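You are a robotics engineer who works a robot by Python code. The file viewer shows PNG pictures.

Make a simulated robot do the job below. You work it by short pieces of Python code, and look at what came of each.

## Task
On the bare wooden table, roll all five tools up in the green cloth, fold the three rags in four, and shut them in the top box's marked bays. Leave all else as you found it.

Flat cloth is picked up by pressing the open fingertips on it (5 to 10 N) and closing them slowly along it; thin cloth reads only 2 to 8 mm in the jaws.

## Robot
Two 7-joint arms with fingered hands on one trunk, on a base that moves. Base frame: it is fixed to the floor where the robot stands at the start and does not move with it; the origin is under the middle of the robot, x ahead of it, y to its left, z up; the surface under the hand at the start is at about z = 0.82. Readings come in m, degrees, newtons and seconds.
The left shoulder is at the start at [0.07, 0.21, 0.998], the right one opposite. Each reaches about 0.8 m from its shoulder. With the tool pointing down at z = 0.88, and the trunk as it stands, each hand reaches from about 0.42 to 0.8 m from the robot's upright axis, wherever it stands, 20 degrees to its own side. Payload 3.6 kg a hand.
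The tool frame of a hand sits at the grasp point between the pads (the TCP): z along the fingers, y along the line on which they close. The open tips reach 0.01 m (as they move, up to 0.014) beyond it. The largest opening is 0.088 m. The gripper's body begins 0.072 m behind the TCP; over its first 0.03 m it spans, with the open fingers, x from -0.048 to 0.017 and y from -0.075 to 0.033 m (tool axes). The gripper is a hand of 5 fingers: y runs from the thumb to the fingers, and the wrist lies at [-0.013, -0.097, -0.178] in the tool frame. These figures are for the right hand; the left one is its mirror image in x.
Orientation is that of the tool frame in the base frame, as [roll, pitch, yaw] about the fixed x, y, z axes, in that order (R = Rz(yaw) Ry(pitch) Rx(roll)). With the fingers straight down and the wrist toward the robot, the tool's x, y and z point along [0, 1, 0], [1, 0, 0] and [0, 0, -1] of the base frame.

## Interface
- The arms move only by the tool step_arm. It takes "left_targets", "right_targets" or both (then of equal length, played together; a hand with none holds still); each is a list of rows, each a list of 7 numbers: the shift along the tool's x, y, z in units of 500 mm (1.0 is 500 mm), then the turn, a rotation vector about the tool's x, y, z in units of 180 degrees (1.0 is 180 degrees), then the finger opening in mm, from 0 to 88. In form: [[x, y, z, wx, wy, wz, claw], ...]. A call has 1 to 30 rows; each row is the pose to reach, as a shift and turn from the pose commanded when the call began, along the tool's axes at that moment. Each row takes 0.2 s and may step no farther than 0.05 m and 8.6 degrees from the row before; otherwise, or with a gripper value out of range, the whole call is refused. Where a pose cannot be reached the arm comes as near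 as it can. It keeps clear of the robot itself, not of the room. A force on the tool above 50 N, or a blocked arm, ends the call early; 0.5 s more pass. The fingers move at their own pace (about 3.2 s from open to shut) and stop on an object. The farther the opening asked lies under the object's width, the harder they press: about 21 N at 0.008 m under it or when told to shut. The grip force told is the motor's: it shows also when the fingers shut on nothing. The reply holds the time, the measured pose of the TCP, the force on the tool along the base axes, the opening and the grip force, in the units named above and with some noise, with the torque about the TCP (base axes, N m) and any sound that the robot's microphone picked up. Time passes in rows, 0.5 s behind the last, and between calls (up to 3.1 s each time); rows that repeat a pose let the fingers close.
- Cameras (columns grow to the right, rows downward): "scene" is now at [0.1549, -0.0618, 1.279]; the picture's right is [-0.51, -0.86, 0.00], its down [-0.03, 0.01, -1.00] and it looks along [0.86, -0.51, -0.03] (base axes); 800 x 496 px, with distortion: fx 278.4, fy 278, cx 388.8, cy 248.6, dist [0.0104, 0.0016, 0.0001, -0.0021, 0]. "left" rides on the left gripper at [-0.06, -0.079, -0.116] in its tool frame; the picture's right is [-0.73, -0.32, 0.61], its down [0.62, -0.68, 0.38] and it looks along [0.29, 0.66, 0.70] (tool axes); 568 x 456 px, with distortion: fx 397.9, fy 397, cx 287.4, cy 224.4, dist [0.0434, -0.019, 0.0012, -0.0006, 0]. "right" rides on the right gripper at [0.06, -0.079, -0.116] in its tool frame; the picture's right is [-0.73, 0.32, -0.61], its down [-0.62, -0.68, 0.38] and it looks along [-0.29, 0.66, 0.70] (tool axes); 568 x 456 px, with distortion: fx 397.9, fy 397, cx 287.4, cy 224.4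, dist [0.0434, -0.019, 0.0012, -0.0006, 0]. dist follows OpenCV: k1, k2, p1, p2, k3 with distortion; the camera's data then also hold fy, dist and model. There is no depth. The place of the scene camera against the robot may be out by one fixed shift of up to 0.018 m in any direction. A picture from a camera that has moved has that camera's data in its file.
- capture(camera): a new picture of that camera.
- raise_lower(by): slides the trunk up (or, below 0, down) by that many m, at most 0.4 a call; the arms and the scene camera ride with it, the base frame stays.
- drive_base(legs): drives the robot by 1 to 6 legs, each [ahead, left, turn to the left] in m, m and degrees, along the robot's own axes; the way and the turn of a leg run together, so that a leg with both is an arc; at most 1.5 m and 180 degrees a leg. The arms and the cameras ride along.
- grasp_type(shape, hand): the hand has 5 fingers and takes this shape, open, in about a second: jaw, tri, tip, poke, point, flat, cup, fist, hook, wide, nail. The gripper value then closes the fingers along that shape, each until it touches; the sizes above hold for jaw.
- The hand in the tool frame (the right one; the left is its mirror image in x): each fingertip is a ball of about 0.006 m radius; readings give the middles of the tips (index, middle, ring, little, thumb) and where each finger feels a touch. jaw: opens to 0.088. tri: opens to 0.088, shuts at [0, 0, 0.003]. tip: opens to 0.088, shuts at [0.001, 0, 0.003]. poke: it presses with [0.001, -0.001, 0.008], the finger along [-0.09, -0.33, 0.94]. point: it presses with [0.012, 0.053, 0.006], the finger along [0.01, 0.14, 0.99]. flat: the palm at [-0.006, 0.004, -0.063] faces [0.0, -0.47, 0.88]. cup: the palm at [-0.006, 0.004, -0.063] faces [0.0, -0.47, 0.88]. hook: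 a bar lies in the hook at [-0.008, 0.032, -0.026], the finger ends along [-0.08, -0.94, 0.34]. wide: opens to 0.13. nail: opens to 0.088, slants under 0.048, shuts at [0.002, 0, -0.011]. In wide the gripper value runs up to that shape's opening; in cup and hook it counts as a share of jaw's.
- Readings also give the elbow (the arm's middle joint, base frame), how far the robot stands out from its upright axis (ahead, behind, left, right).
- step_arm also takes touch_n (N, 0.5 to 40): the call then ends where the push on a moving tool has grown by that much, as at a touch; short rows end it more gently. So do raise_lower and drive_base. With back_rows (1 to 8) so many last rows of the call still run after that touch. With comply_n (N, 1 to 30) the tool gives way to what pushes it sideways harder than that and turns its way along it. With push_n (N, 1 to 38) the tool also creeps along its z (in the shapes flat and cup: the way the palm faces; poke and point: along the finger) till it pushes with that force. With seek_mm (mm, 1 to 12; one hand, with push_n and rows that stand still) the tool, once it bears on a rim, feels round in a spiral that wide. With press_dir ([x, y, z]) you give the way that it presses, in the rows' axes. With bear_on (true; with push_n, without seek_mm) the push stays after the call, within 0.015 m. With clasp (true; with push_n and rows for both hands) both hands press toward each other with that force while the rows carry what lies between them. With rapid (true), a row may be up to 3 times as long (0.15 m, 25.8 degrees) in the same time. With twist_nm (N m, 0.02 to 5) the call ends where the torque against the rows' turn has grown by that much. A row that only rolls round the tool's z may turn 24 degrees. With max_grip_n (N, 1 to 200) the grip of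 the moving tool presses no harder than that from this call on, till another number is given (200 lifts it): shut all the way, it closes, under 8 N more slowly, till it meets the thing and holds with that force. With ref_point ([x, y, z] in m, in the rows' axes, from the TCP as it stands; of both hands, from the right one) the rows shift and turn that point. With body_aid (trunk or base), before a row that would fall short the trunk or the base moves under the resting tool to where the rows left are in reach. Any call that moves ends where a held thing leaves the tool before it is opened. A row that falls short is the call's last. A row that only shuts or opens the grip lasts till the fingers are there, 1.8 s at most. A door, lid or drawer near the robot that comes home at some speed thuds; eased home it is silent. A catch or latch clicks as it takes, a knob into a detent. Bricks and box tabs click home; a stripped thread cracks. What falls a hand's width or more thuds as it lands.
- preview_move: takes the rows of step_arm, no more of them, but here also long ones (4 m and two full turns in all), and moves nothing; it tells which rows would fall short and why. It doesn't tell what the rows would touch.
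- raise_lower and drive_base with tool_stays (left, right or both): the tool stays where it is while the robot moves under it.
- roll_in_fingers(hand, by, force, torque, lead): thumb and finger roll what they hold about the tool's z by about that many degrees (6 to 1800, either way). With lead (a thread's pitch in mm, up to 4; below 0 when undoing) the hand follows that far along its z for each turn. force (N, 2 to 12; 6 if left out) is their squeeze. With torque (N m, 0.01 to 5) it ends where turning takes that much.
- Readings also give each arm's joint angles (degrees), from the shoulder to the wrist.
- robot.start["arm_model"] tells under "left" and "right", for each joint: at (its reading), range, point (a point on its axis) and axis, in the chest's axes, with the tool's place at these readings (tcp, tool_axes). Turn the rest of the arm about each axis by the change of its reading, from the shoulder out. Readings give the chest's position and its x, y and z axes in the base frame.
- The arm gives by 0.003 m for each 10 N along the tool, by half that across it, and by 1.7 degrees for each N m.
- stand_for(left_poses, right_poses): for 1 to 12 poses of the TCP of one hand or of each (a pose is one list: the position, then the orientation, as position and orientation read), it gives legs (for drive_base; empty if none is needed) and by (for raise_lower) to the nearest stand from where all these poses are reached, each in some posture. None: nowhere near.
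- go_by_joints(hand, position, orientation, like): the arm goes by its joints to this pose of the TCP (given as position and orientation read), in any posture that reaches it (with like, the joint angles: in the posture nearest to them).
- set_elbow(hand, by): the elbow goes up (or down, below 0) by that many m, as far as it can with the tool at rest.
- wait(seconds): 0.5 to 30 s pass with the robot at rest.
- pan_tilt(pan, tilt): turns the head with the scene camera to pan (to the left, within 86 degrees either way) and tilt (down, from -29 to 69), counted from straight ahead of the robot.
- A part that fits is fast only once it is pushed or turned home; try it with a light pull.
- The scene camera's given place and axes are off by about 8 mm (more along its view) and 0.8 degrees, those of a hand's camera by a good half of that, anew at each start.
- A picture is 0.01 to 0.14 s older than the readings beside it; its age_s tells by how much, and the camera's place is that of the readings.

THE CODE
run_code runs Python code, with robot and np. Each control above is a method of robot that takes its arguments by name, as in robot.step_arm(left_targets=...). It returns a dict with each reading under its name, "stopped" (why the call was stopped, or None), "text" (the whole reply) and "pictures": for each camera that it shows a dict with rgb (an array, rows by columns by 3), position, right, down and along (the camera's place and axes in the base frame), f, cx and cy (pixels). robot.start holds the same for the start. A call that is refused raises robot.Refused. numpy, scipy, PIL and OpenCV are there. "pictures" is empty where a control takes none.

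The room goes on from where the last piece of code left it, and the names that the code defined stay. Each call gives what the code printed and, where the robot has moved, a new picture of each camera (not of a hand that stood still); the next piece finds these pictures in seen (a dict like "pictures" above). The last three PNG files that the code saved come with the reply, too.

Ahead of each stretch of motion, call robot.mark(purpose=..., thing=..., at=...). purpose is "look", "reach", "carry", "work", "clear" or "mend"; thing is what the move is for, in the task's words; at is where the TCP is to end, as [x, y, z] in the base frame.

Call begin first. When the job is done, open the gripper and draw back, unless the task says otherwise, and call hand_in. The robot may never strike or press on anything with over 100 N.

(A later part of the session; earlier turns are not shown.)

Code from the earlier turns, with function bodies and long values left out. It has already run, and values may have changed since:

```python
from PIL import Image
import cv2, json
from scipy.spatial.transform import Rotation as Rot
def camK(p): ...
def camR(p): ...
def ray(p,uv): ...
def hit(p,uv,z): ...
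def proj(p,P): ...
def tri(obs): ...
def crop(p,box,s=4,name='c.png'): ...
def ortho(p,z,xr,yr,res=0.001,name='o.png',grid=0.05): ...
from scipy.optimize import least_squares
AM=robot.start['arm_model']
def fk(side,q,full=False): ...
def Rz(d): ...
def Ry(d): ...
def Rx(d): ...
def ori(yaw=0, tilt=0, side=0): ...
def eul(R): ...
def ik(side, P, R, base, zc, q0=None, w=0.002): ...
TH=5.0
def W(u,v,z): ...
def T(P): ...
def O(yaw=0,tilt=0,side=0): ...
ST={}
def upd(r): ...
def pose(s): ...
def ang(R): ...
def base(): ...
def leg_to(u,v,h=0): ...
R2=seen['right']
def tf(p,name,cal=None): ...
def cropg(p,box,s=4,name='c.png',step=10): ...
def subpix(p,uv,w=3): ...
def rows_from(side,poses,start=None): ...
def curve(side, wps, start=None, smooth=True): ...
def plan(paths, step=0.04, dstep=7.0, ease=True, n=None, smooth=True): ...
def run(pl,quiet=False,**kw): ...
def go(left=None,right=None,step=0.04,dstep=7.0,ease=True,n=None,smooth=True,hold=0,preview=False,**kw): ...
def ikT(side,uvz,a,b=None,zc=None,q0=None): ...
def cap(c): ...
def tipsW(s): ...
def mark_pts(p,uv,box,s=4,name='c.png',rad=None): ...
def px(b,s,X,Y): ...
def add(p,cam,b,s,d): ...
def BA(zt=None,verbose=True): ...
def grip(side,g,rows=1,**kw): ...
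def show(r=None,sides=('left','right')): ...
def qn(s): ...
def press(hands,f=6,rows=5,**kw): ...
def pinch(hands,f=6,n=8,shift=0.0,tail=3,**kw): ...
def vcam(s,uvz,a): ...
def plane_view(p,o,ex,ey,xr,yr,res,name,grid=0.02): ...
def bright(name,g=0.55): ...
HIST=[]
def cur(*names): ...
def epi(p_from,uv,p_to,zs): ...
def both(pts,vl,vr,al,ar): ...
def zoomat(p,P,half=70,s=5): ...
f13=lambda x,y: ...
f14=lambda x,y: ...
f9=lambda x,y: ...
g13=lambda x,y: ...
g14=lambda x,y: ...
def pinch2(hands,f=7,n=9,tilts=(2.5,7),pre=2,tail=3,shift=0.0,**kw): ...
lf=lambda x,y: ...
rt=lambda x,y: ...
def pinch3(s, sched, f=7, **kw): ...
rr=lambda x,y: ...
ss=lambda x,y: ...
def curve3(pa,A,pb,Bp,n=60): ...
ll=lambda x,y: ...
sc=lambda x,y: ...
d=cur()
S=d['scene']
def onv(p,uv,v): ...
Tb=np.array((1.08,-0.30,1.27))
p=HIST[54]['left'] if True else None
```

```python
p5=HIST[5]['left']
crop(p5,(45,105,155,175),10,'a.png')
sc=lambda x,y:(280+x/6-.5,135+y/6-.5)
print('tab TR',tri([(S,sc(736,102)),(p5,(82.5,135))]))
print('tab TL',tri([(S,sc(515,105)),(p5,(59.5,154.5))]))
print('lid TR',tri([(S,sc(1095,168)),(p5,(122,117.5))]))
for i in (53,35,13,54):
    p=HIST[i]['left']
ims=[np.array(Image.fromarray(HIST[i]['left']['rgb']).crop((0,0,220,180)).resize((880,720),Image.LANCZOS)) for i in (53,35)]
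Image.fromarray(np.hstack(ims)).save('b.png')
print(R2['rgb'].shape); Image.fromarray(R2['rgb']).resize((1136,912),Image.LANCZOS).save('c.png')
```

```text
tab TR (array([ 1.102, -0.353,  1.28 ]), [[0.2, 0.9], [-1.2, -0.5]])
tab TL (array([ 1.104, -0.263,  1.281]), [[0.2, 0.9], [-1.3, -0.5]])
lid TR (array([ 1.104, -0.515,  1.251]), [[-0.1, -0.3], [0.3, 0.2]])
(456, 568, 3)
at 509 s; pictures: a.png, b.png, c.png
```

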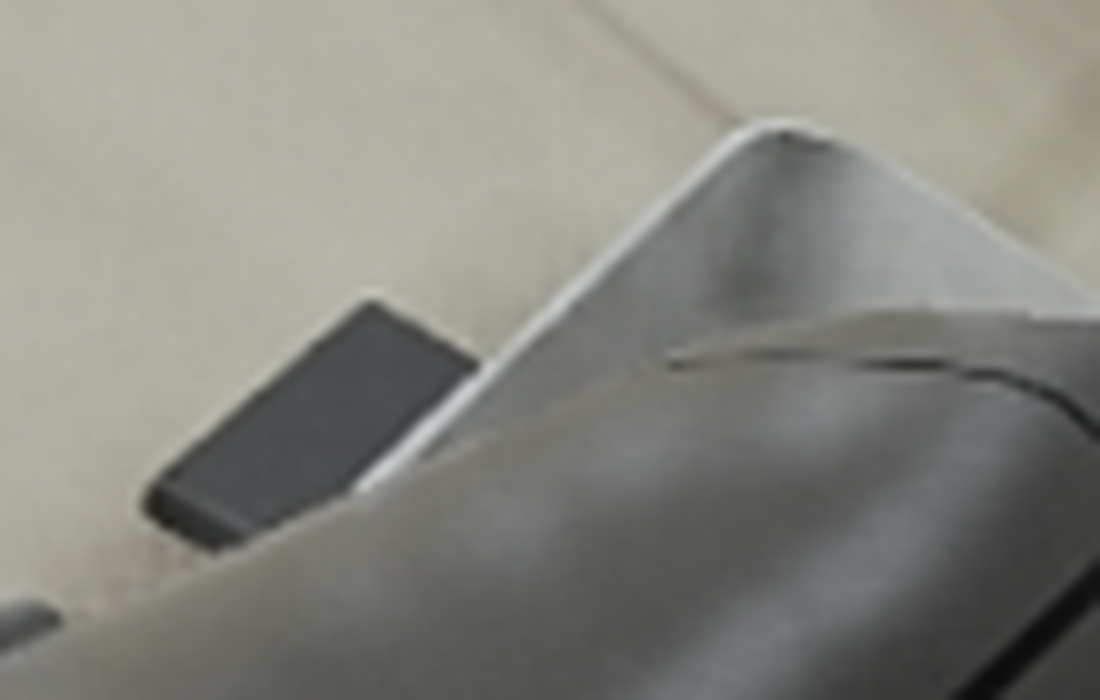

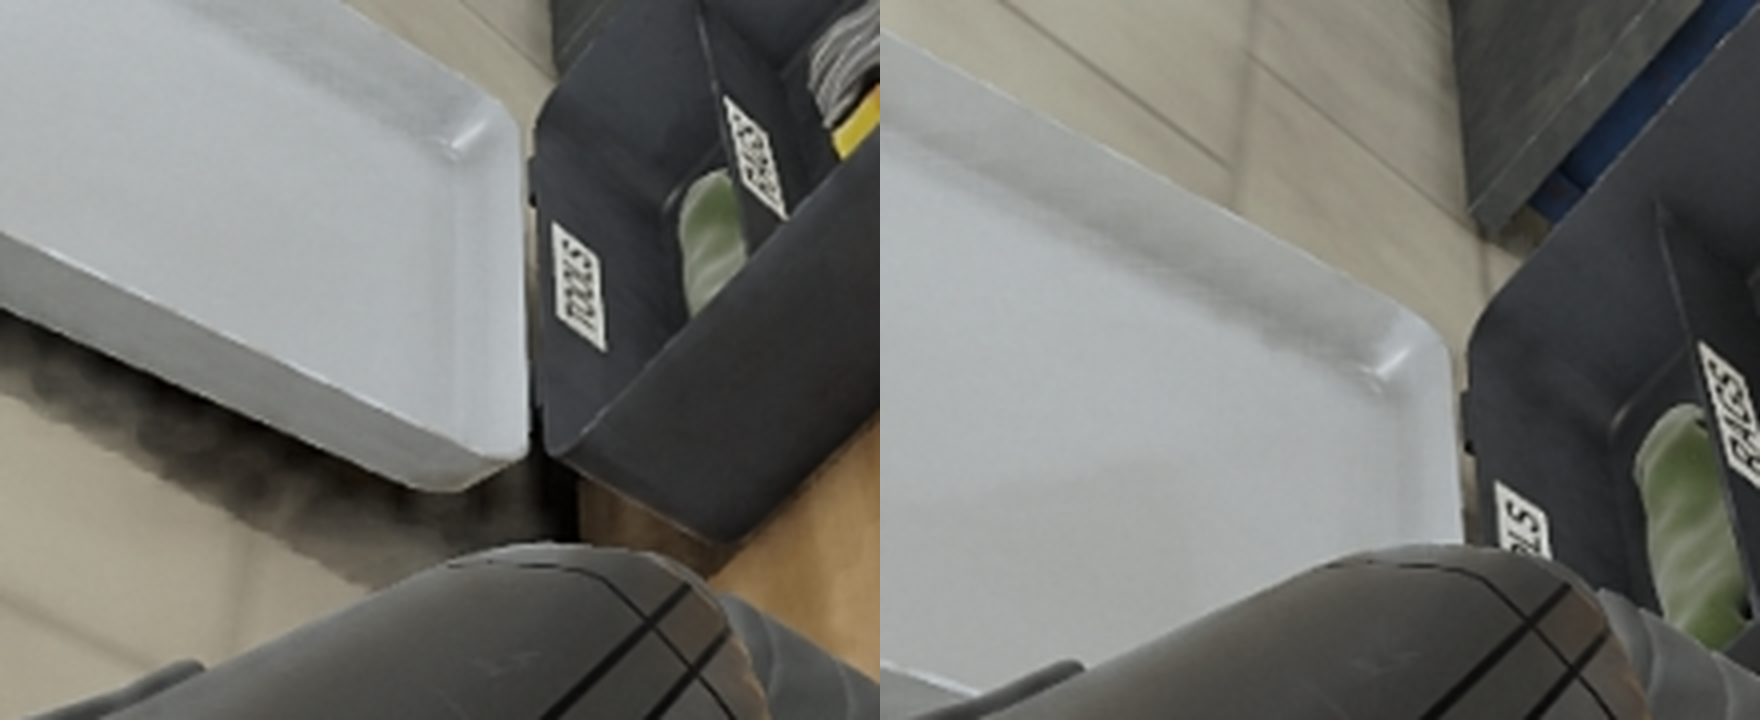

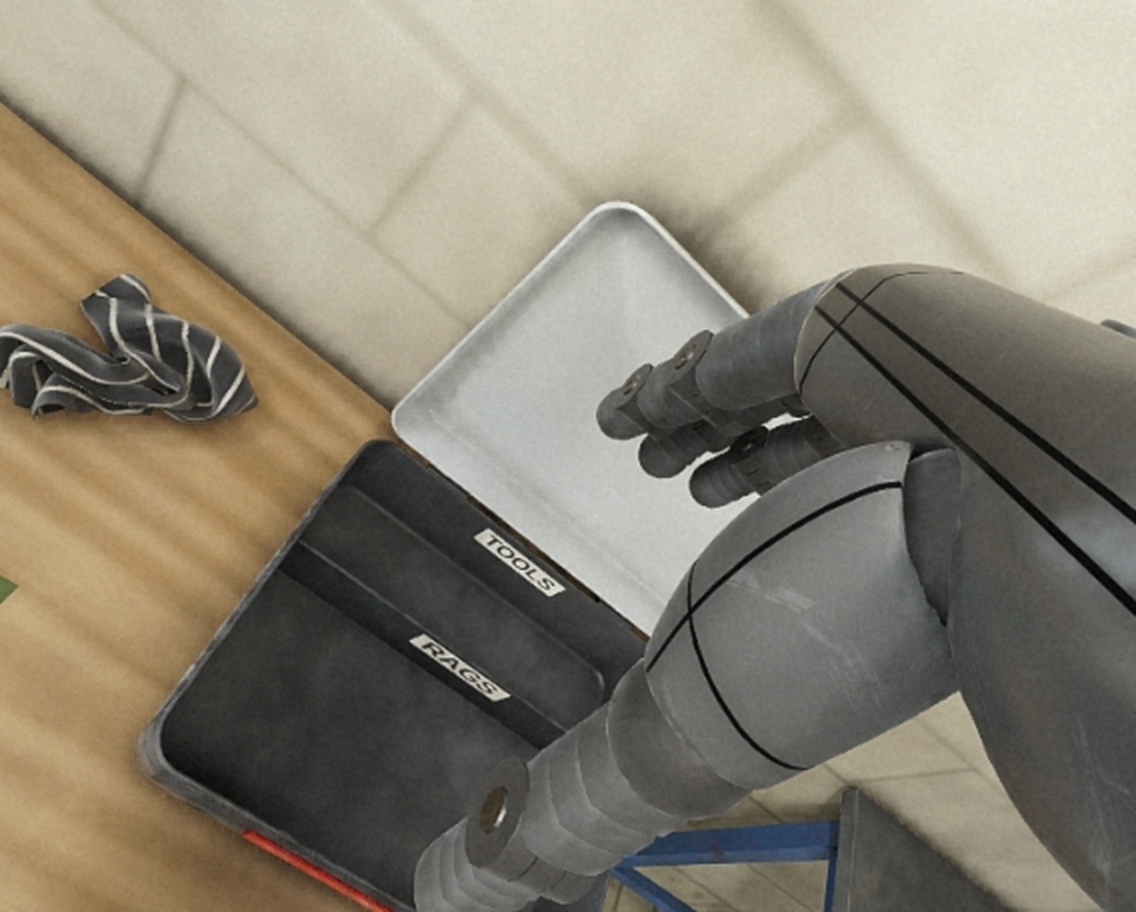

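```python
def wallview(p,u,name=None):
    xs=np.arange(0.5,-0.9,-0.001); zs=np.arange(1.3,0.8,-0.001); V,Z=np.meshgrid(xs,zs)
    P=np.c_[np.full(V.size,u),V.ravel(),Z.ravel()]; uv=proj(p,P).reshape(*V.shape,2).astype('f4')
    return cv2.remap(p['rgb'],uv[...,0],uv[...,1],cv2.INTER_LINEAR)
A,Bv=HIST[56]['scene'],HIST[43]['scene']
print(A['position'],Bv['position'],HIST[29]['scene']['position'])
for other in (HIST[43]['scene'],HIST[17]['scene']):
    res=[]
    for u in np.arange(1.10,1.20,0.005):
        a=cv2.cvtColor(wallview(S,u),cv2.COLOR_RGB2GRAY).astype('f4'); b=cv2.cvtColor(wallview(other,u),cv2.COLOR_RGB2GRAY).astype('f4')
        sl=(slice(100,330),slice(60,440))
        f=lambda x:(cv2.GaussianBlur(x,(0,0),2)-cv2.GaussianBlur(x,(0,0),10)).clip(-12,12)[sl]
        res.append((round(float(np.corrcoef(f(a).ravel(),f(b).ravel())[0,1]),3),round(u,3)))
    print(sorted(res)[::-1][:4])
Image.fromarray(np.vstack([wallview(S,1.14),wallview(HIST[17]['scene'],1.14)])).save('w.png')
am=robot.start['arm_model']['right']; print({k:np.round(v,3).tolist() for k,v in am.items() if k in('point','at','tcp')}); print(ST['stands out'],ST['trunk travel left (down, up)'],T(np.array(ST['chest position'])))
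```

```text
[ 0.385 -0.152  1.34 ] [0.382 0.552 1.339] [0.386 0.296 1.341]
[(0.533, np.float64(1.18)), (0.532, np.float64(1.135)), (0.529, np.float64(1.175)), (0.526, np.float64(1.185))]
[(0.695, np.float64(1.135)), (0.669, np.float64(1.14)), (0.56, np.float64(1.13)), (0.519, np.float64(1.145))]
{'at': [-8.13, 146.58, 37.18, 74.11, 131.6, -80.87, 20.23], 'point': [[0.068, -0.142, 0.0], [0.068, -0.21, 0.0], [0.079, -0.26, 0.076], [0.128, -0.364, 0.26], [0.202, -0.352, 0.322], [0.368, -0.286, 0.409], [0.401, -0.286, 0.365]], 'tcp': [0.466, -0.273, 0.232]}
[0.61, 0.27, 0.51, 0.53] [-0.702, 0.238] [ 0.246 -0.148  1.165]
at 509 s; pictures: w.png
```

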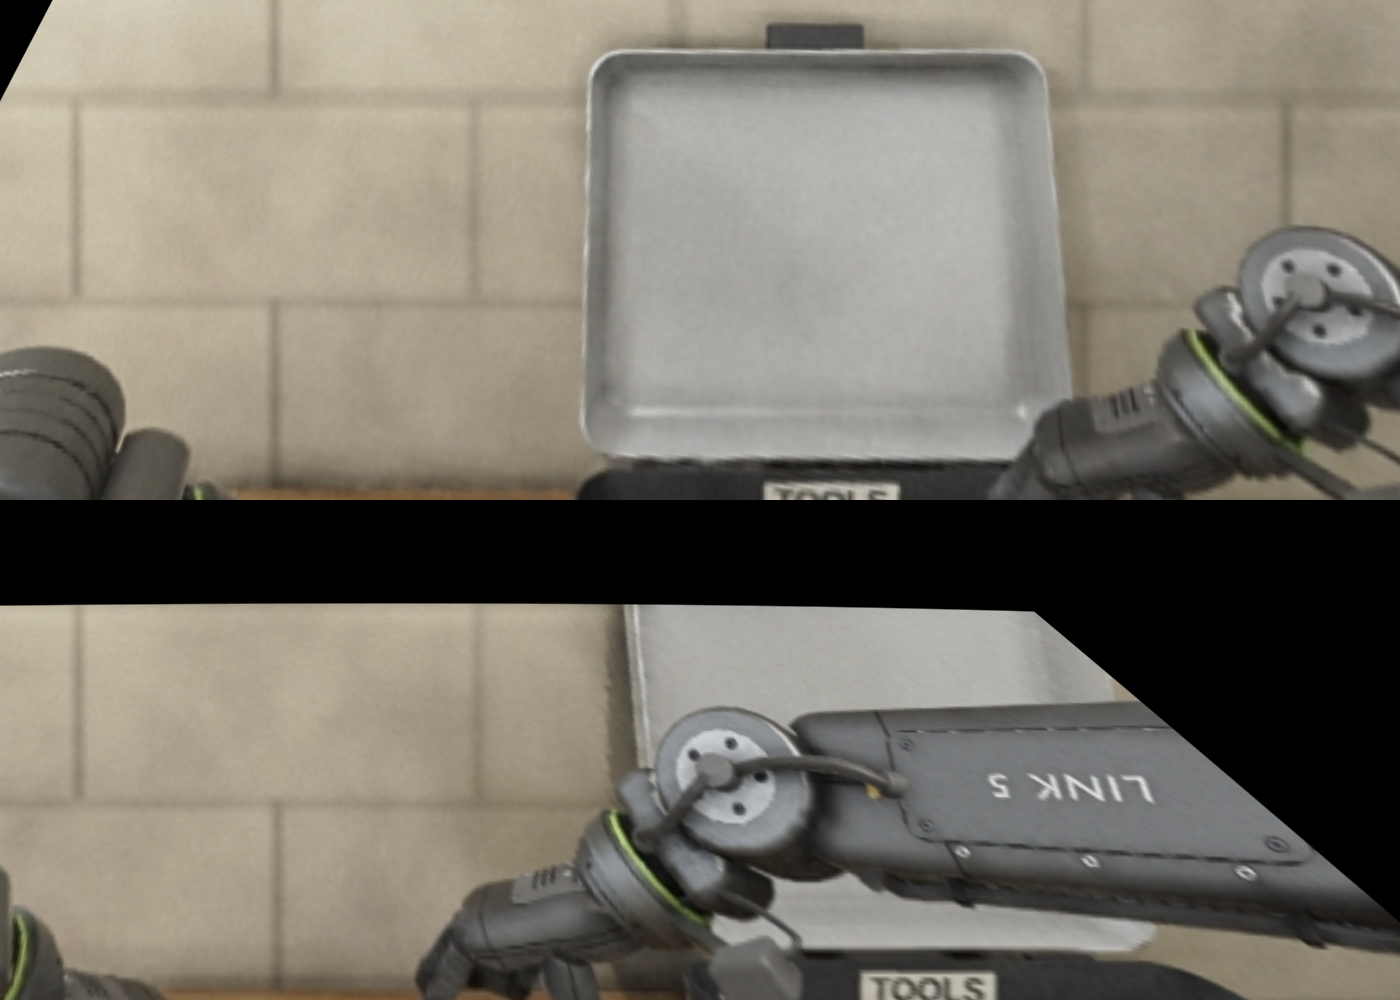

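```python
ims=[]
for nm in ['S0','S1','S2','S3','S5','S6']:
    p=globals()[nm]; print(nm,np.round(p['position'],2),np.round(p['along'],2)); ims.append(p['rgb'])
Image.fromarray(np.vstack([np.hstack(ims[:2]),np.hstack(ims[2:4]),np.hstack(ims[4:])])).save('e.png')
print(robot.start['stands out'],robot.start['chest position']); print(robot.start['text'][:1500])
```

```text
S0 [0.15 0.01 1.19] [ 0.7   0.06 -0.71]
S1 [0.13 0.08 1.21] [ 0.58  0.58 -0.58]
S2 [0.29 0.21 1.41] [ 0.61  0.05 -0.79]
S3 [0.29 0.21 1.41] [ 0.61  0.05 -0.79]
S5 [0.29 0.21 1.41] [ 0.61  0.05 -0.79]
S6 [0.29 0.22 1.41] [ 0.61  0.05 -0.79]
[0.6, 0.27, 0.37, 0.44] [0.0021, -0.0004, 0.9979]
t: 0.0
left_position: [0.5364, 0.171, 1.2103]
left_orientation: [-179.8, 0.1, 89.8]
left_ft_force: [0.0, 0.0, 0.0]
left_wrist_torque: [0.0, 0.0, 0.0]
left_width: 0.0877
left_grasp_force: 0.1
left_shape: jaw
left_fingertips: [[-0.0059, 0.0487, 0.0015], [0.0095, 0.0501, 0.0025], [0.0226, 0.05, 0.0009], [0.0356, 0.0479, -0.0162], [-0.0003, -0.0505, 0.0013]]
left_joint angles: [159.2, 19.6, -137.1, 64.4, 133.6, -76.5, 26.3]
left_elbow: [0.195, 0.294, 1.267]
right_position: [0.4708, -0.2743, 1.2272]
right_orientation: [180.0, -0.3, 89.7]
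right_ft_force: [0.0, 0.0, 0.0]
right_wrist_torque: [0.0, 0.0, 0.0]
right_width: 0.0877
right_grasp_force: 0.0
right_shape: jaw
right_fingertips: [[0.0046, 0.0488, 0.0017], [-0.0082, 0.0496, 0.003], [-0.0236, 0.0498, 0.0002], [-0.0356, 0.0477, -0.0163], [-0.0006, -0.05, 0.0008]]
right_joint angles: [-8.1, 146.6, 37.2, 74.1, 131.6, -80.9, 20.2]
right_elbow: [0.131, -0.365, 1.258]
trunk travel left (down, up): [-0.534, 0.406]
robot x, y, heading: [-0.0027, -0.0017, 0.3]
stands out: [0.6, 0.27, 0.37, 0.44]
chest position: [0.0021, -0.0004, 0.9979]
chest axes: [[1.0, 0.0, -0.0021], [0.0, 1.0, 0.0004], [0.0021, -0.0004, 1.0]]
head pan, tilt: [-30.9, 1.6]
at 509 s; pictures: e.png
```

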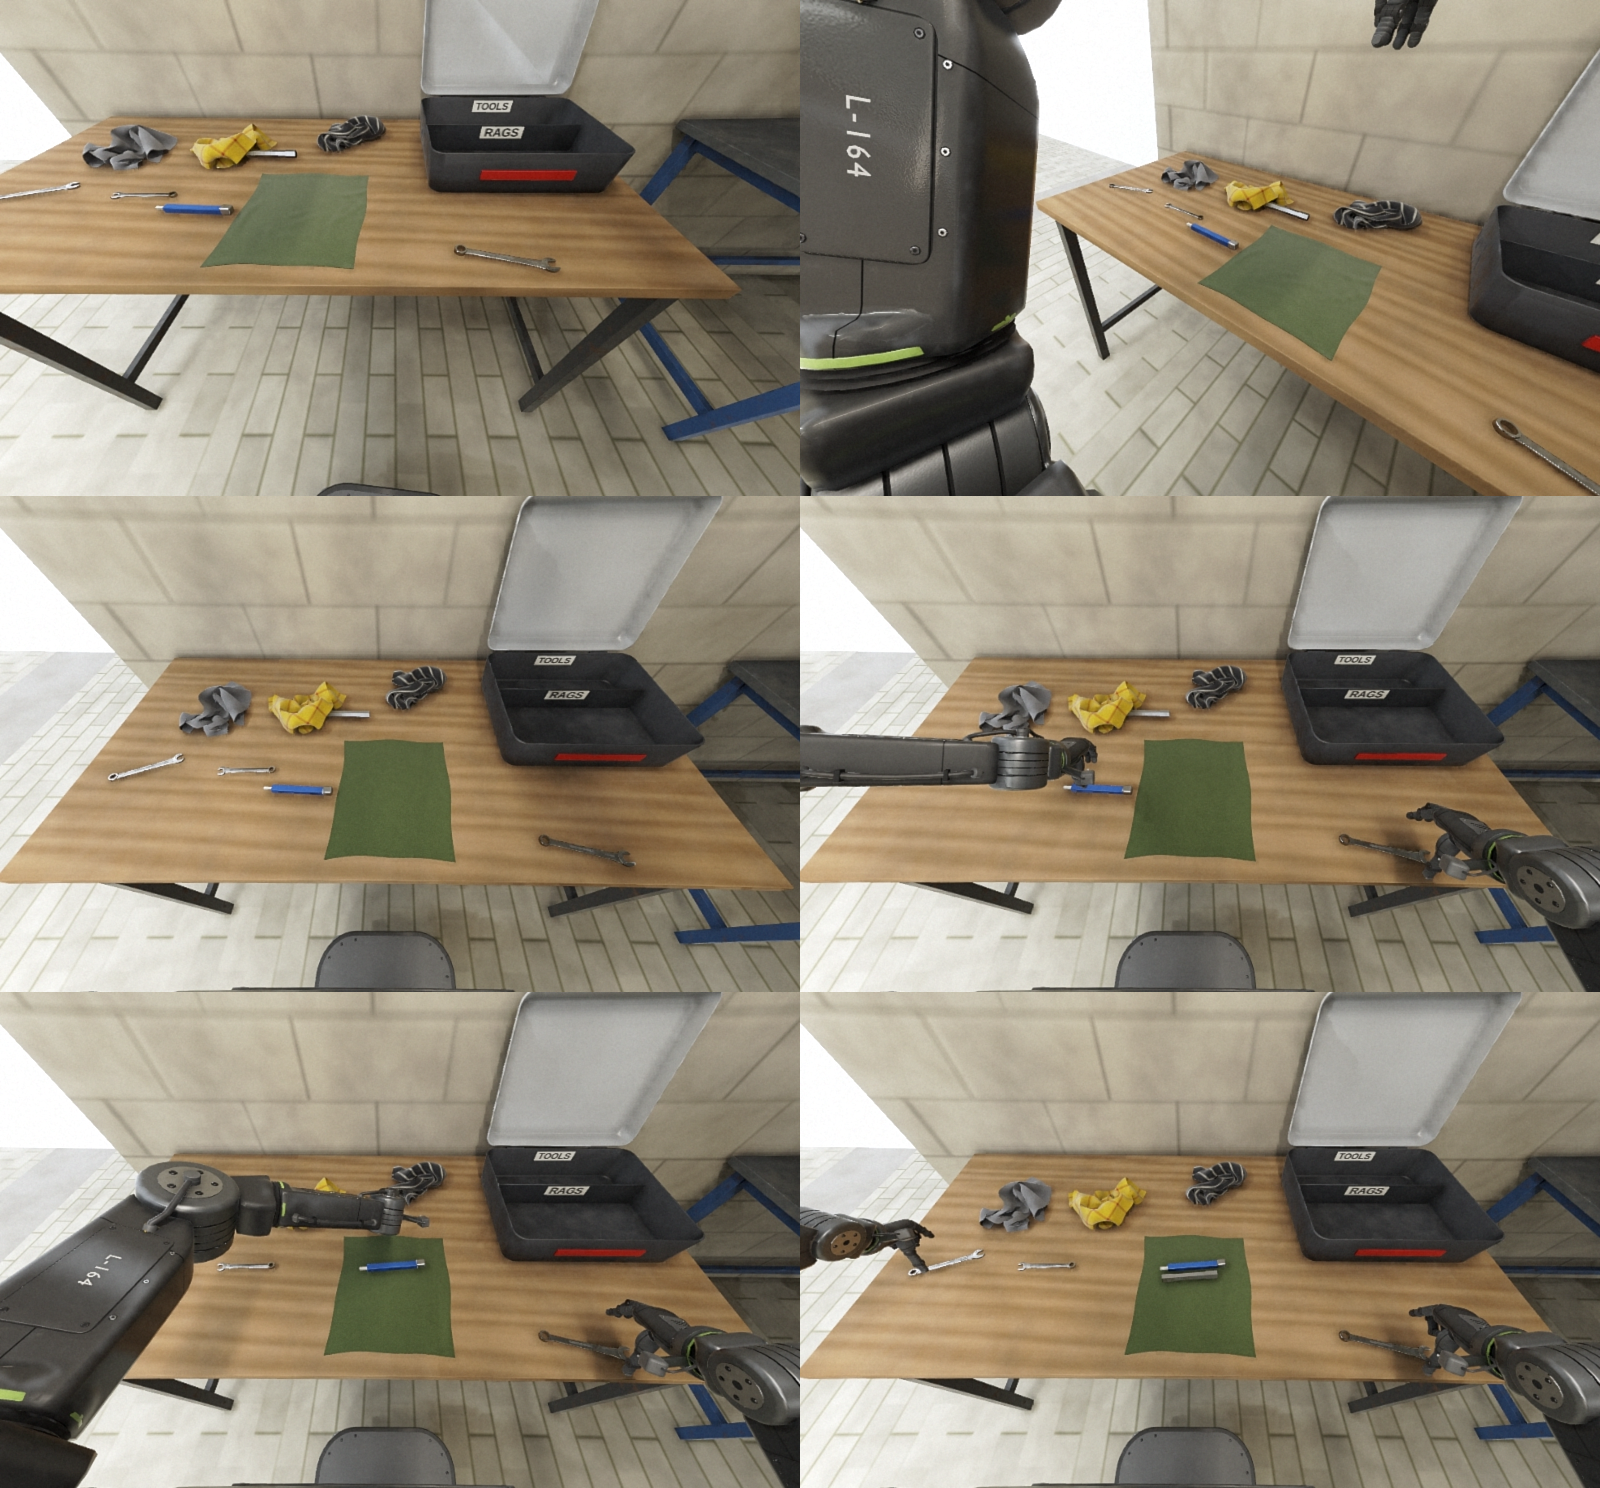

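```python
HG=np.array([1.022,0.925])
def lidpt(al,r,n,v=-0.305):
    a=np.radians(al); return np.array([HG[0]-r*np.cos(a)+n*np.sin(a),v,HG[1]+r*np.sin(a)+n*np.cos(a)])
bb=(0.288,-0.146,0)
for q0 in (qn('right'),np.array([80,5,-90,40,0,-30,90.]),np.array([80,5,-30,40,0,-30,30.])):
    q=q0
    for al,tl in [(101,25),(88,22),(70,25),(45,38),(20,52),(0,60)]:
        P=lidpt(al,0.354,0.012); res=ikT('right',P,(0,tl,0),b=bb,zc=1.33,q0=q); q=res[0]; print(al,np.round(P,3),res)
    print()
```

```text
101 [ 1.101 -0.305  1.27 ] (array([  97.,   -1., -146.,    3.,  -25.,   35.,  171.]), np.float64(0.0127), np.float64(7.0), array([ 0.663, -0.337,  1.344]))
88 [ 1.022 -0.305  1.279] (array([ 102.,   -0., -146.,    3.,  -26.,   53.,  171.]), np.float64(0.0501), np.float64(14.9), array([ 0.661, -0.338,  1.371]))
70 [ 0.912 -0.305  1.262] (array([ 105.,   -1., -146.,    3.,  -27.,   71.,  171.]), np.float64(0.1087), np.float64(32.1), array([ 0.659, -0.336,  1.385]))
45 [ 0.78  -0.305  1.184] (array([  98.,   -2., -146.,    3.,  -27.,   79.,  171.]), np.float64(0.2017), np.float64(58.9), array([ 0.662, -0.332,  1.352]))
20 [ 0.693 -0.305  1.057] (array([ 21.,  57., -81., 136., 118.,  80., -83.]), np.float64(0.0), np.float64(0.0), array([ 0.429, -0.597,  1.153]))
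0 [ 0.668 -0.305  0.937] (array([  8.,  46., -80., 107.,  93.,  80., -61.]), np.float64(0.0), np.float64(0.0), array([ 0.392, -0.555,  1.098]))

101 [ 1.101 -0.305  1.27 ] (array([ 91.,  15., -74.,  39.,  48., -45.,  34.]), np.float64(0.0), np.float64(0.0), array([ 0.66 , -0.406,  1.343]))
88 [ 1.022 -0.305  1.279] (array([ 90.,  31., -74.,  74.,  44., -61.,  48.]), np.float64(0.0), np.float64(0.0), array([ 0.634, -0.488,  1.336]))
70 [ 0.912 -0.305  1.262] (array([ 85.,  46., -74., 109.,  35., -73.,  65.]), np.float64(0.0), np.float64(0.0), array([ 0.59 , -0.556,  1.317]))
45 [ 0.78  -0.305  1.184] (array([ 19.,  35., -30., 143.,  -7., -80.,  46.]), np.float64(0.0001), np.float64(0.0), array([ 0.466, -0.521,  1.095]))
20 [ 0.693 -0.305  1.057] (array([ -8.,  49., -49., 136., -65., -63.,  88.]), np.float64(0.0), np.float64(0.0), array([ 0.346, -0.571,  1.11 ]))
0 [ 0.668 -0.305  0.937] (array([ -7.,  42., -62., 107., -95., -69., 119.]), np.float64(0.0), np.float64(0.0), array([ 0.342, -0.542,  1.085]))

101 [ 1.101 -0.305  1.27 ] (array([ 79.,   5., -27.,  39.,  15., -53.,  16.]), np.float64(0.0), np.float64(0.0), array([ 0.662, -0.37 ,  1.297]))
88 [ 1.022 -0.305  1.279] (array([ 67.,  13., -26.,  74.,  15., -76.,  21.]), np.float64(0.0), np.float64(0.0), array([ 0.644, -0.411,  1.236]))
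70 [ 0.912 -0.305  1.262] (array([ 69.,  40., -53., 109.,  29., -80.,  53.]), np.float64(0.0), np.float64(0.0), array([ 0.595, -0.535,  1.256]))
45 [ 0.78  -0.305  1.184] (array([ 19.,  35., -29., 143.,  -7., -80.,  45.]), np.float64(0.0), np.float64(0.0), array([ 0.466, -0.52 ,  1.094]))
20 [ 0.693 -0.305  1.057] (array([ -8.,  48., -49., 136., -66., -62.,  88.]), np.float64(0.0), np.float64(0.0), array([ 0.344, -0.57 ,  1.109]))
0 [ 0.668 -0.305  0.937] (array([ -7.,  42., -61., 107., -95., -69., 119.]), np.float64(0.0), np.float64(0.0), array([ 0.34 , -0.542,  1.085]))
at 509 s; pictures: none, as the robot has not moved
```

```python
print(base(), pose('left'), pose('right'))
ps=cur('scene')
from PIL import Image
p=HIST[-1]['scene']
Image.fromarray(p['rgb']).resize((1600,992),Image.LANCZOS).save('scene_now.png')
```

```text
[ 0.241 -0.146  0.   ] (array([0.702, 0.012, 1.019]), array([[ 0.82 ,  0.571,  0.037],
       [ 0.572, -0.818, -0.057],
       [-0.002,  0.068, -0.998]])) (array([ 0.832, -0.328,  1.02 ]), array([[-0.945,  0.326,  0.022],
       [ 0.327,  0.943,  0.064],
       [ 0.   ,  0.068, -0.998]]))
at 509 s; pictures: scene_now.png
```

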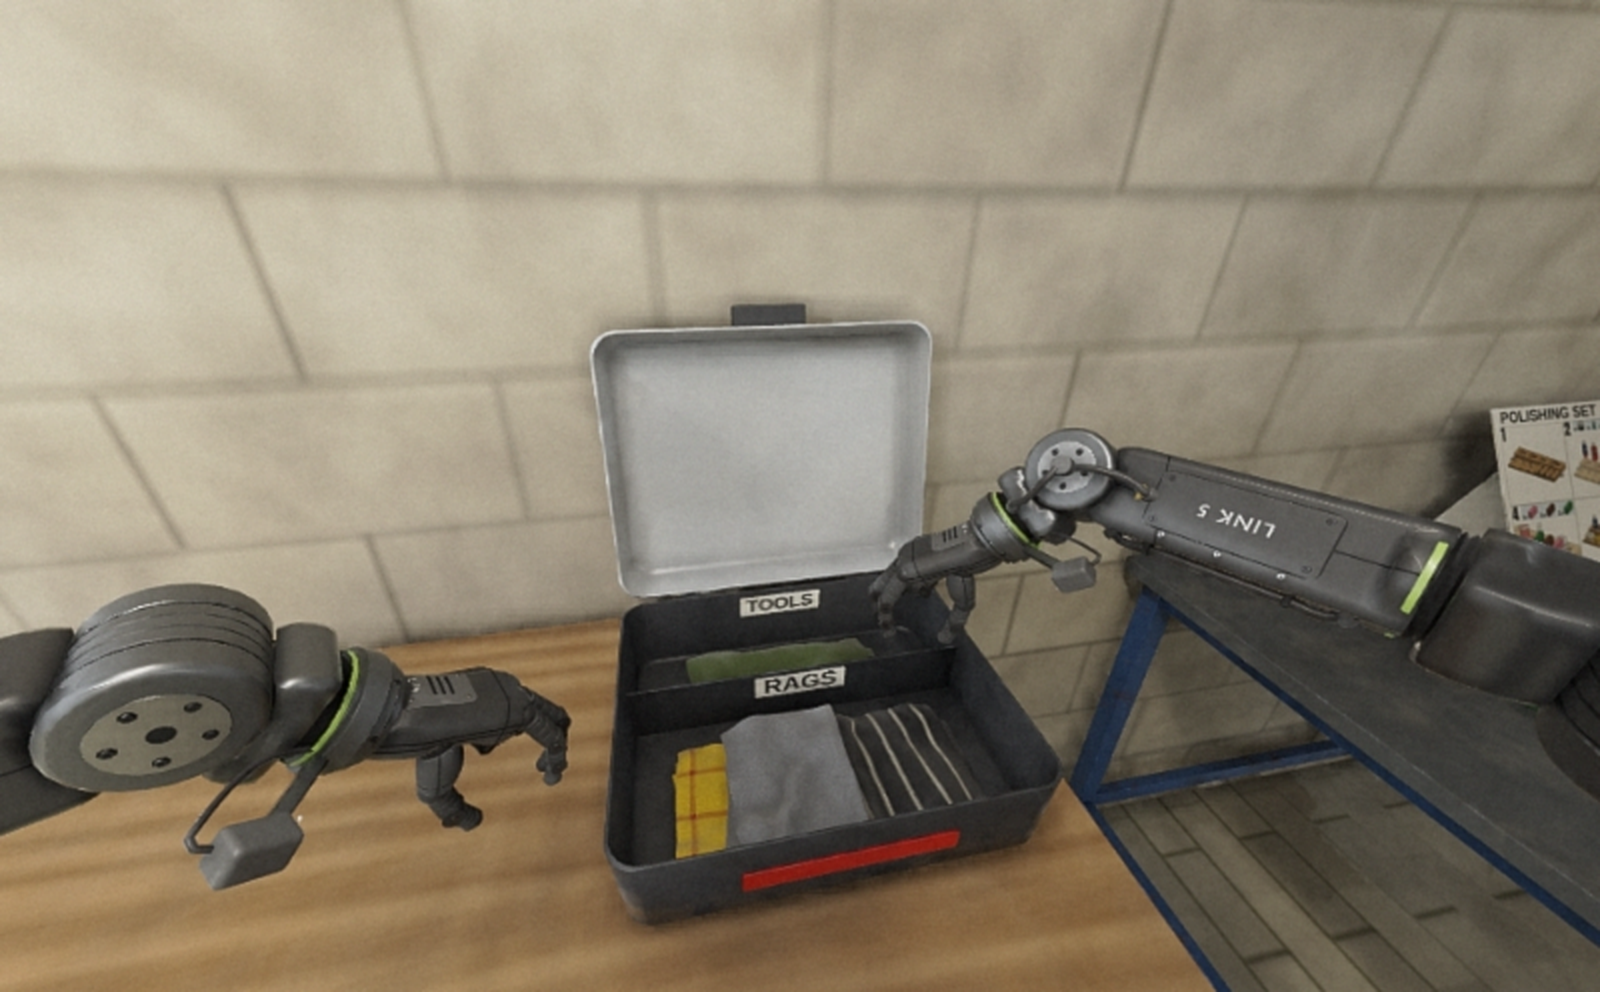

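```python
lo,hi=np.array(AM['right']['range']).T
def best(uvz,a,b,zc,q0):
    bb=W(b[0],b[1],0); Rb=Rz(TH); Pl=Rb.T@(W(*uvz)-np.array([bb[0]+0.004,bb[1],zc])); Rl=Rb.T@O(*a)
    def f(q):
        p,A=fk('right',q)
        m=np.minimum(q-lo,hi-q)
        return np.r_[(p-Pl)*300,Rot.from_matrix(A.T@Rl).as_rotvec()*60,0.0005*(q-q0),0.01*np.maximum(0,25-m)]
    s=least_squares(f,np.clip(q0,lo+1,hi-1),bounds=(lo+0.2,hi-0.2),max_nfev=60)
    p,A=fk('right',s.x)
    return s.x,np.linalg.norm(p-Pl),np.min(np.minimum(s.x-lo,hi-s.x))
prof={101:25,88:25,70:30,55:36,45:42,30:48,15:54,0:58}
import itertools,time
t0=time.time()
for bu,bv,zc in [(0.29,-0.146,1.33),(0.29,-0.146,1.40),(0.26,-0.146,1.40),(0.24,-0.146,1.40),(0.29,0.0,1.40),(0.29,-0.05,1.40),(0.29,-0.25,1.40)]:
    q=np.array([91,15,-74,39,48,-45,34.]); out=[]
    for al,tl in prof.items():
        q,e,m=best(lidpt(al,0.354,0.012),(0,tl,0),(bu,bv),zc,q)
        out.append(f'{al}:{e*1000:.0f}mm m{m:.0f} q4={q[3]:.0f} q6={q[5]:.0f}')
    print(bu,bv,zc,' | '.join(out))
print(time.time()-t0)
```

```text
0.29 -0.146 1.33 101:0mm m36 q4=41 q6=-45 | 88:0mm m25 q4=77 q6=-56 | 70:0mm m23 q4=112 q6=-58 | 55:0mm m8 q4=134 q6=-73 | 45:0mm m1 q4=143 q6=-78 | 30:2mm m0 q4=144 q6=-62 | 15:0mm m14 q4=130 q6=-56 | 0:0mm m25 q4=108 q6=-56
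0.29 -0.146 1.4 101:0mm m39 q4=43 q6=-40 | 88:0mm m26 q4=79 q6=-55 | 70:0mm m19 q4=112 q6=-62 | 55:0mm m5 q4=131 q6=-76 | 45:0mm m7 q4=137 q6=-73 | 30:0mm m11 q4=133 q6=-57 | 15:0mm m25 q4=115 q6=-56 | 0:0mm m25 q4=90 q6=-56
0.26 -0.146 1.4 101:5mm m9 q4=11 q6=-30 | 88:46mm m0 q4=2 q6=-42 | 70:113mm m0 q4=2 q6=-59 | 55:164mm m0 q4=2 q6=-68 | 45:194mm m0 q4=2 q6=-81 | 30:0mm m1 q4=129 q6=23 | 15:0mm m25 q4=113 q6=-12 | 0:0mm m25 q4=87 q6=-40
0.24 -0.146 1.4 101:21mm m9 q4=11 q6=-27 | 88:34mm m0 q4=2 q6=-38 | 70:103mm m0 q4=2 q6=-55 | 55:156mm m0 q4=2 q6=-63 | 45:177mm m0 q4=2 q6=-81 | 30:0mm m18 q4=126 q6=-59 | 15:0mm m25 q4=111 q6=-56 | 0:0mm m25 q4=86 q6=-56
0.29 0.0 1.4 101:0mm m34 q4=36 q6=-34 | 88:0mm m37 q4=76 q6=-44 | 70:0mm m34 q4=109 q6=-47 | 55:0mm m17 q4=127 q6=-46 | 45:0mm m11 q4=133 q6=-51 | 30:0mm m15 q4=129 q6=-58 | 15:0mm m25 q4=112 q6=-56 | 0:0mm m19 q4=86 q6=-59
0.29 -0.05 1.4 101:0mm m40 q4=42 q6=-36 | 88:0mm m34 q4=78 q6=-47 | 70:0mm m27 q4=112 q6=-54 | 55:0mm m14 q4=130 q6=-57 | 45:0mm m8 q4=136 q6=-58 | 30:0mm m12 q4=132 q6=-57 | 15:0mm m25 q4=115 q6=-56 | 0:0mm m25 q4=89 q6=-56
0.29 -0.25 1.4 101:0mm m23 q4=28 q6=-39 | 88:0mm m25 q4=72 q6=-56 | 70:0mm m15 q4=106 q6=-66 | 55:0mm m0 q4=124 q6=-81 | 45:16mm m0 q4=129 q6=-81 | 30:45mm m0 q4=130 q6=-81 | 15:72mm m0 q4=124 q6=-81 | 0:0mm m14 q4=84 q6=-67
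3.1087074279785156
at 509 s; pictures: none, as the robot has not moved
```

```python
for bu,bv,zc in [(0.28,-0.02,1.395),(0.285,-0.02,1.395),(0.28,-0.04,1.395)]:
    out=[]
    for al,tl in prof.items():
        q,e,m=best(lidpt(al,0.354,0.012),(0,tl,0),(bu,bv),zc,np.array([85,25,-74,80,48,-45,34.]))
        out.append(f'{al}:{e*1000:.0f}mm m{m:.0f} {np.round(q).astype(int).tolist()}')
    print(bu,bv,zc,'\n  '.join(out))
b0=base(); zc=1.398
def world(q,b,zc,side='right'):
    p,A,pts=fk(side,q,True); bb=W(b[0],b[1],0); Rb=Rz(TH); o=np.array([bb[0]+0.004,bb[1],zc])
    return T(Rb@p+o),ang(Rb@A),[T(Rb@x+o) for x in pts]
for pre in [(0.90,-0.43,1.34),(0.93,-0.43,1.33)]:
    q1,e,m=best(pre,(0,25,0),b0,zc,np.array([85,25,-74,80,48,-45,34.]))
    print(pre,np.round(q1),e,m)
    q0=qn('right')
    for s in np.linspace(0,1,9):
        P,a,pts=world(q0+(q1-q0)*s,b0,zc); print('  ',np.round(P,3),np.round(a),'el',np.round(pts[3],2),'wr',np.round(pts[5],2))
```

```text
0.28 -0.02 1.395 101:0mm m28 [84, 22, -68, 30, 61, -33, 11]
  88:0mm m35 [78, 44, -69, 73, 44, -46, 39]
  70:0mm m31 [69, 64, -69, 108, 27, -50, 62]
  55:0mm m17 [60, 77, -75, 127, 2, -50, 85]
  45:0mm m11 [55, 81, -86, 133, -25, -54, 105]
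  30:0mm m14 [-5, 75, -45, 130, -57, -57, 115]
  15:0mm m24 [-19, 60, -40, 114, -86, -57, 129]
  0:0mm m22 [-17, 44, -41, 89, -109, -59, 148]
0.285 -0.02 1.395 101:0mm m33 [83, 25, -70, 35, 59, -34, 15]
  88:0mm m35 [78, 45, -69, 75, 44, -46, 39]
  70:0mm m31 [69, 64, -69, 109, 27, -50, 62]
  55:0mm m16 [60, 77, -76, 128, 2, -51, 86]
  45:0mm m10 [55, 82, -87, 134, -26, -55, 105]
  30:0mm m13 [-7, 75, -43, 131, -58, -57, 115]
  15:0mm m22 [-18, 61, -43, 114, -86, -59, 130]
  0:0mm m22 [-18, 44, -41, 89, -109, -59, 148]
0.28 -0.04 1.395 101:0mm m30 [84, 21, -70, 32, 57, -34, 17]
  88:0mm m34 [78, 42, -70, 74, 42, -47, 42]
  70:0mm m28 [69, 61, -69, 109, 26, -53, 63]
  55:0mm m16 [59, 73, -73, 128, 2, -54, 84]
  45:0mm m10 [37, 77, -66, 134, -23, -57, 98]
  30:0mm m13 [-5, 71, -44, 131, -56, -57, 109]
  15:0mm m24 [-17, 58, -43, 115, -85, -57, 126]
  0:0mm m22 [-16, 42, -43, 90, -108, -59, 145]
(0.9, -0.43, 1.34) [ 86.  58. -74.  98.  47. -56.  48.] 3.9196701089508014e-08 24.95001603698843
   [ 0.797 -0.398  1.255] [66.  4. -0.] el [ 0.49 -0.61  1.43] wr [ 0.76 -0.5   1.43]
   [ 0.829 -0.35   1.301] [65. 22. -6.] el [ 0.49 -0.61  1.43] wr [ 0.76 -0.49  1.43]
   [ 0.859 -0.325  1.354] [ 58.  39. -10.] el [ 0.49 -0.6   1.42] wr [ 0.76 -0.48  1.43]
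   [ 0.889 -0.325  1.4  ] [ 47.  51. -10.] el [ 0.49 -0.6   1.42] wr [ 0.76 -0.47  1.44]
   [ 0.915 -0.344  1.429] [34. 58. -6.] el [ 0.5  -0.6   1.41] wr [ 0.75 -0.47  1.44]
   [ 0.933 -0.373  1.434] [22. 58. -2.] el [ 0.5  -0.6   1.41] wr [ 0.75 -0.46  1.45]
   [ 0.939 -0.401  1.417] [11. 52.  2.] el [ 0.5 -0.6  1.4] wr [ 0.75 -0.45  1.45]
   [ 0.929 -0.422  1.382] [ 3. 40.  2.] el [ 0.5 -0.6  1.4] wr [ 0.74 -0.45  1.46]
   [ 0.9  -0.43  1.34] [ 0. 25.  0.] el [ 0.5  -0.6   1.39] wr [ 0.74 -0.44  1.46]
(0.93, -0.43, 1.33) [ 83.  53. -71.  90.  46. -54.  44.] 2.695757981902143e-08 26.929830170638766
   [ 0.797 -0.398  1.255] [66.  4. -0.] el [ 0.49 -0.61  1.43] wr [ 0.76 -0.5   1.43]
   [ 0.833 -0.35   1.301] [65. 22. -6.] el [ 0.49 -0.6   1.43] wr [ 0.76 -0.49  1.43]
   [ 0.868 -0.326  1.353] [ 58.  39. -10.] el [ 0.5  -0.6   1.42] wr [ 0.77 -0.48  1.43]
   [ 0.901 -0.325  1.399] [ 46.  51. -11.] el [ 0.5  -0.6   1.42] wr [ 0.77 -0.47  1.44]
   [ 0.931 -0.345  1.427] [33. 58. -8.] el [ 0.51 -0.59  1.41] wr [ 0.77 -0.47  1.44]
   [ 0.953 -0.375  1.431] [21. 59. -3.] el [ 0.51 -0.59  1.4 ] wr [ 0.77 -0.46  1.44]
   [ 0.962 -0.404  1.412] [10. 52.  0.] el [ 0.51 -0.59  1.4 ] wr [ 0.77 -0.45  1.44]
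   [ 0.956 -0.424  1.375] [ 3. 40.  1.] el [ 0.52 -0.59  1.39] wr [ 0.77 -0.45  1.45]
   [ 0.93 -0.43  1.33] [ 0. 25. -0.] el [ 0.52 -0.58  1.38] wr [ 0.77 -0.44  1.45]
at 509 s; pictures: none, as the robot has not moved
```

```python
robot.mark(purpose='reach',thing="the top box's lid (its tab)",at=W(*lidpt(101,0.354,0.012)).tolist())
r=upd(robot.raise_lower(by=0.232)); show(r)
r=upd(robot.drive_base(legs=[leg_to(0.285,-0.025)])); show(r); print(base(),ST['chest position'])
pre=(0.97,-0.305,1.335)
q1,e,m=best(pre,(0,25,0),base(),ST['chest position'][2],np.array([85,45,-74,80,48,-45,34.])); print(np.round(q1),e,m)
if not r['stopped']:
    r=upd(robot.go_by_joints(hand='right',position=W(*pre).tolist(),orientation=Rot.from_matrix(O(0,25,0)).as_euler('xyz',degrees=True).tolist(),like=[float(x) for x in q1])); show(r); print(r['text'][:600])
```

```text
left uvz [0.7007, -0.0499, 1.2504] ang [-60.1   4.   -0.1] w 0.0393 g 0.1 F [-0.2, -0.1, 0.0] q [99, 56, -96, 122, 91, -48, 6]
right uvz [0.8002, -0.3991, 1.2512] ang [65.9  3.9  0. ] w 0.0396 g 0.1 F [0.1, 1.1, -0.6] q [104, 60, -105, 87, -54, 57, 131]
left uvz [0.7444, 0.0704, 1.2509] ang [-60.1   4.1  -0.3] w 0.0393 g 0.2 F [0.1, -0.3, -0.1] q [99, 56, -96, 122, 92, -48, 6]
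right uvz [0.8429, -0.2791, 1.2518] ang [65.8  3.9  0. ] w 0.0396 g 0.1 F [0.6, 0.5, -0.6] q [104, 60, -105, 87, -54, 57, 131]
[ 0.287 -0.023  0.   ] [0.2911, -0.0016, 1.3961]
[ 87.  54. -75.  91.  48. -54.  46.] 1.0673035180932763e-06 27.098815513500455
left uvz [0.7446, 0.0716, 1.2507] ang [-60.1   4.2  -0.4] w 0.0393 g 0.0 F [0.4, -0.4, 0.2] q [99, 56, -96, 122, 91, -48, 6]
right uvz [0.9706, -0.3051, 1.3351] ang [ 0.  25.1 -0.1] w 0.0398 g 0.0 F [-0.1, -0.3, -2.1] q [89, 54, -78, 92, 48, -54, 48]
t: 517.0
left_position: [0.7355, 0.1362, 1.2507]
left_orientation: [175.8, 0.4, 34.9]
left_ft_force: [0.4, -0.4, 0.2]
left_wrist_torque: [0.08, 0.05, -0.01]
left_width: 0.0393
left_grasp_force: 0.0
left_shape: tri
left_fingertips: [[-0.0063, 0.027, 0.0026], [0.007, 0.0258, 0.0023], [0.0216, -0.0065, -0.0467], [0.0309, -0.0066, -0.0521], [-0.0005, -0.0273, 0.003]]
left_joint angles: [99.3, 56.5, -95.8, 121.7, 91.4, -47.9, 6.3]
left_elbow: [0.508, 0.471, 1.425]
right_position: [0.9935, -0.2193, 1.3351]
right_orientation: [154.9, 0.1, 95.0]
right_ft_force: [-0.1, -0.3, -2.1]
right_wrist_torque: [
at 517 s; pictures: scene, right, left
```

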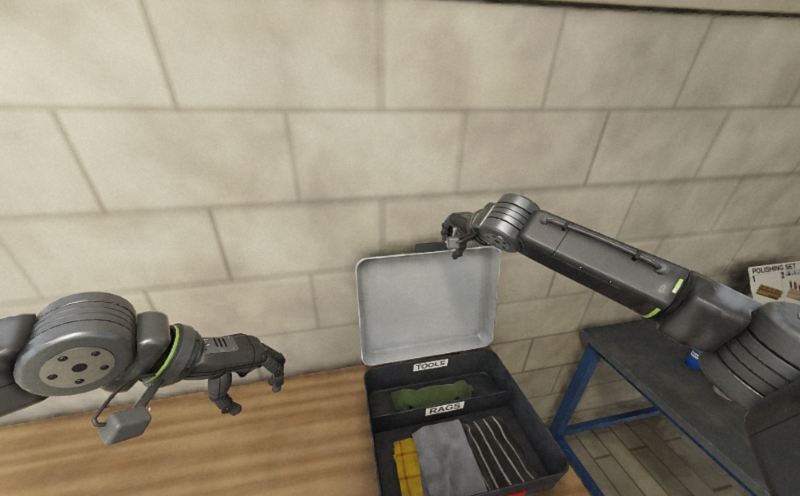

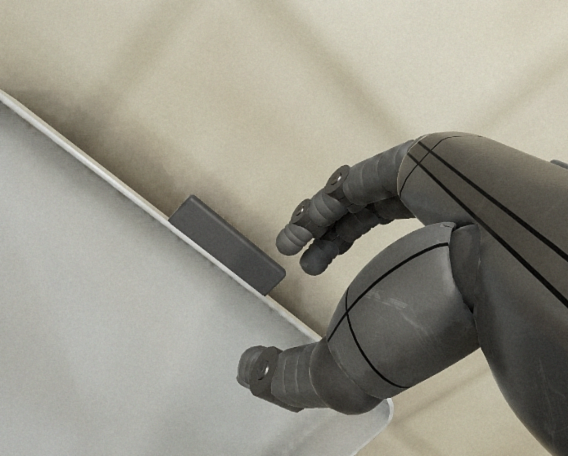

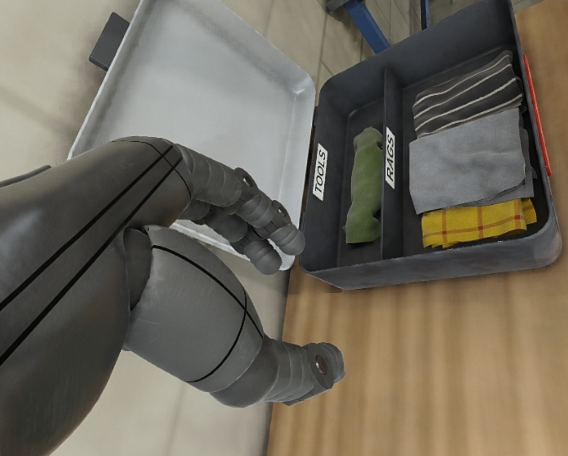

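```python
d=cur()
from PIL import ImageDraw
def over(p,box,s,name):
    im=Image.fromarray(p['rgb']).crop(box); im=im.resize((im.width*s,im.height*s),Image.LANCZOS); dr=ImageDraw.Draw(im)
    for n_,col in((0.005,'red'),(0.018,'cyan')):
        P=[W(*lidpt(101,r_,n_,v_)) for r_,v_ in((0.34,-0.263),(0.368,-0.263),(0.368,-0.353),(0.34,-0.353))]
        uv=(proj(p,P)+0.5-np.array(box[:2]))*s
        dr.line([tuple(x) for x in uv],fill=col)
    im.save(name)
over(d['right'],(130,160,330,330),6,'a.png')
over(d['left'],(60,0,200,120),8,'b.png')
over(d['scene'],(390,215,490,285),10,'c.png')
```

```text
at 517 s; pictures: a.png, b.png, c.png
```

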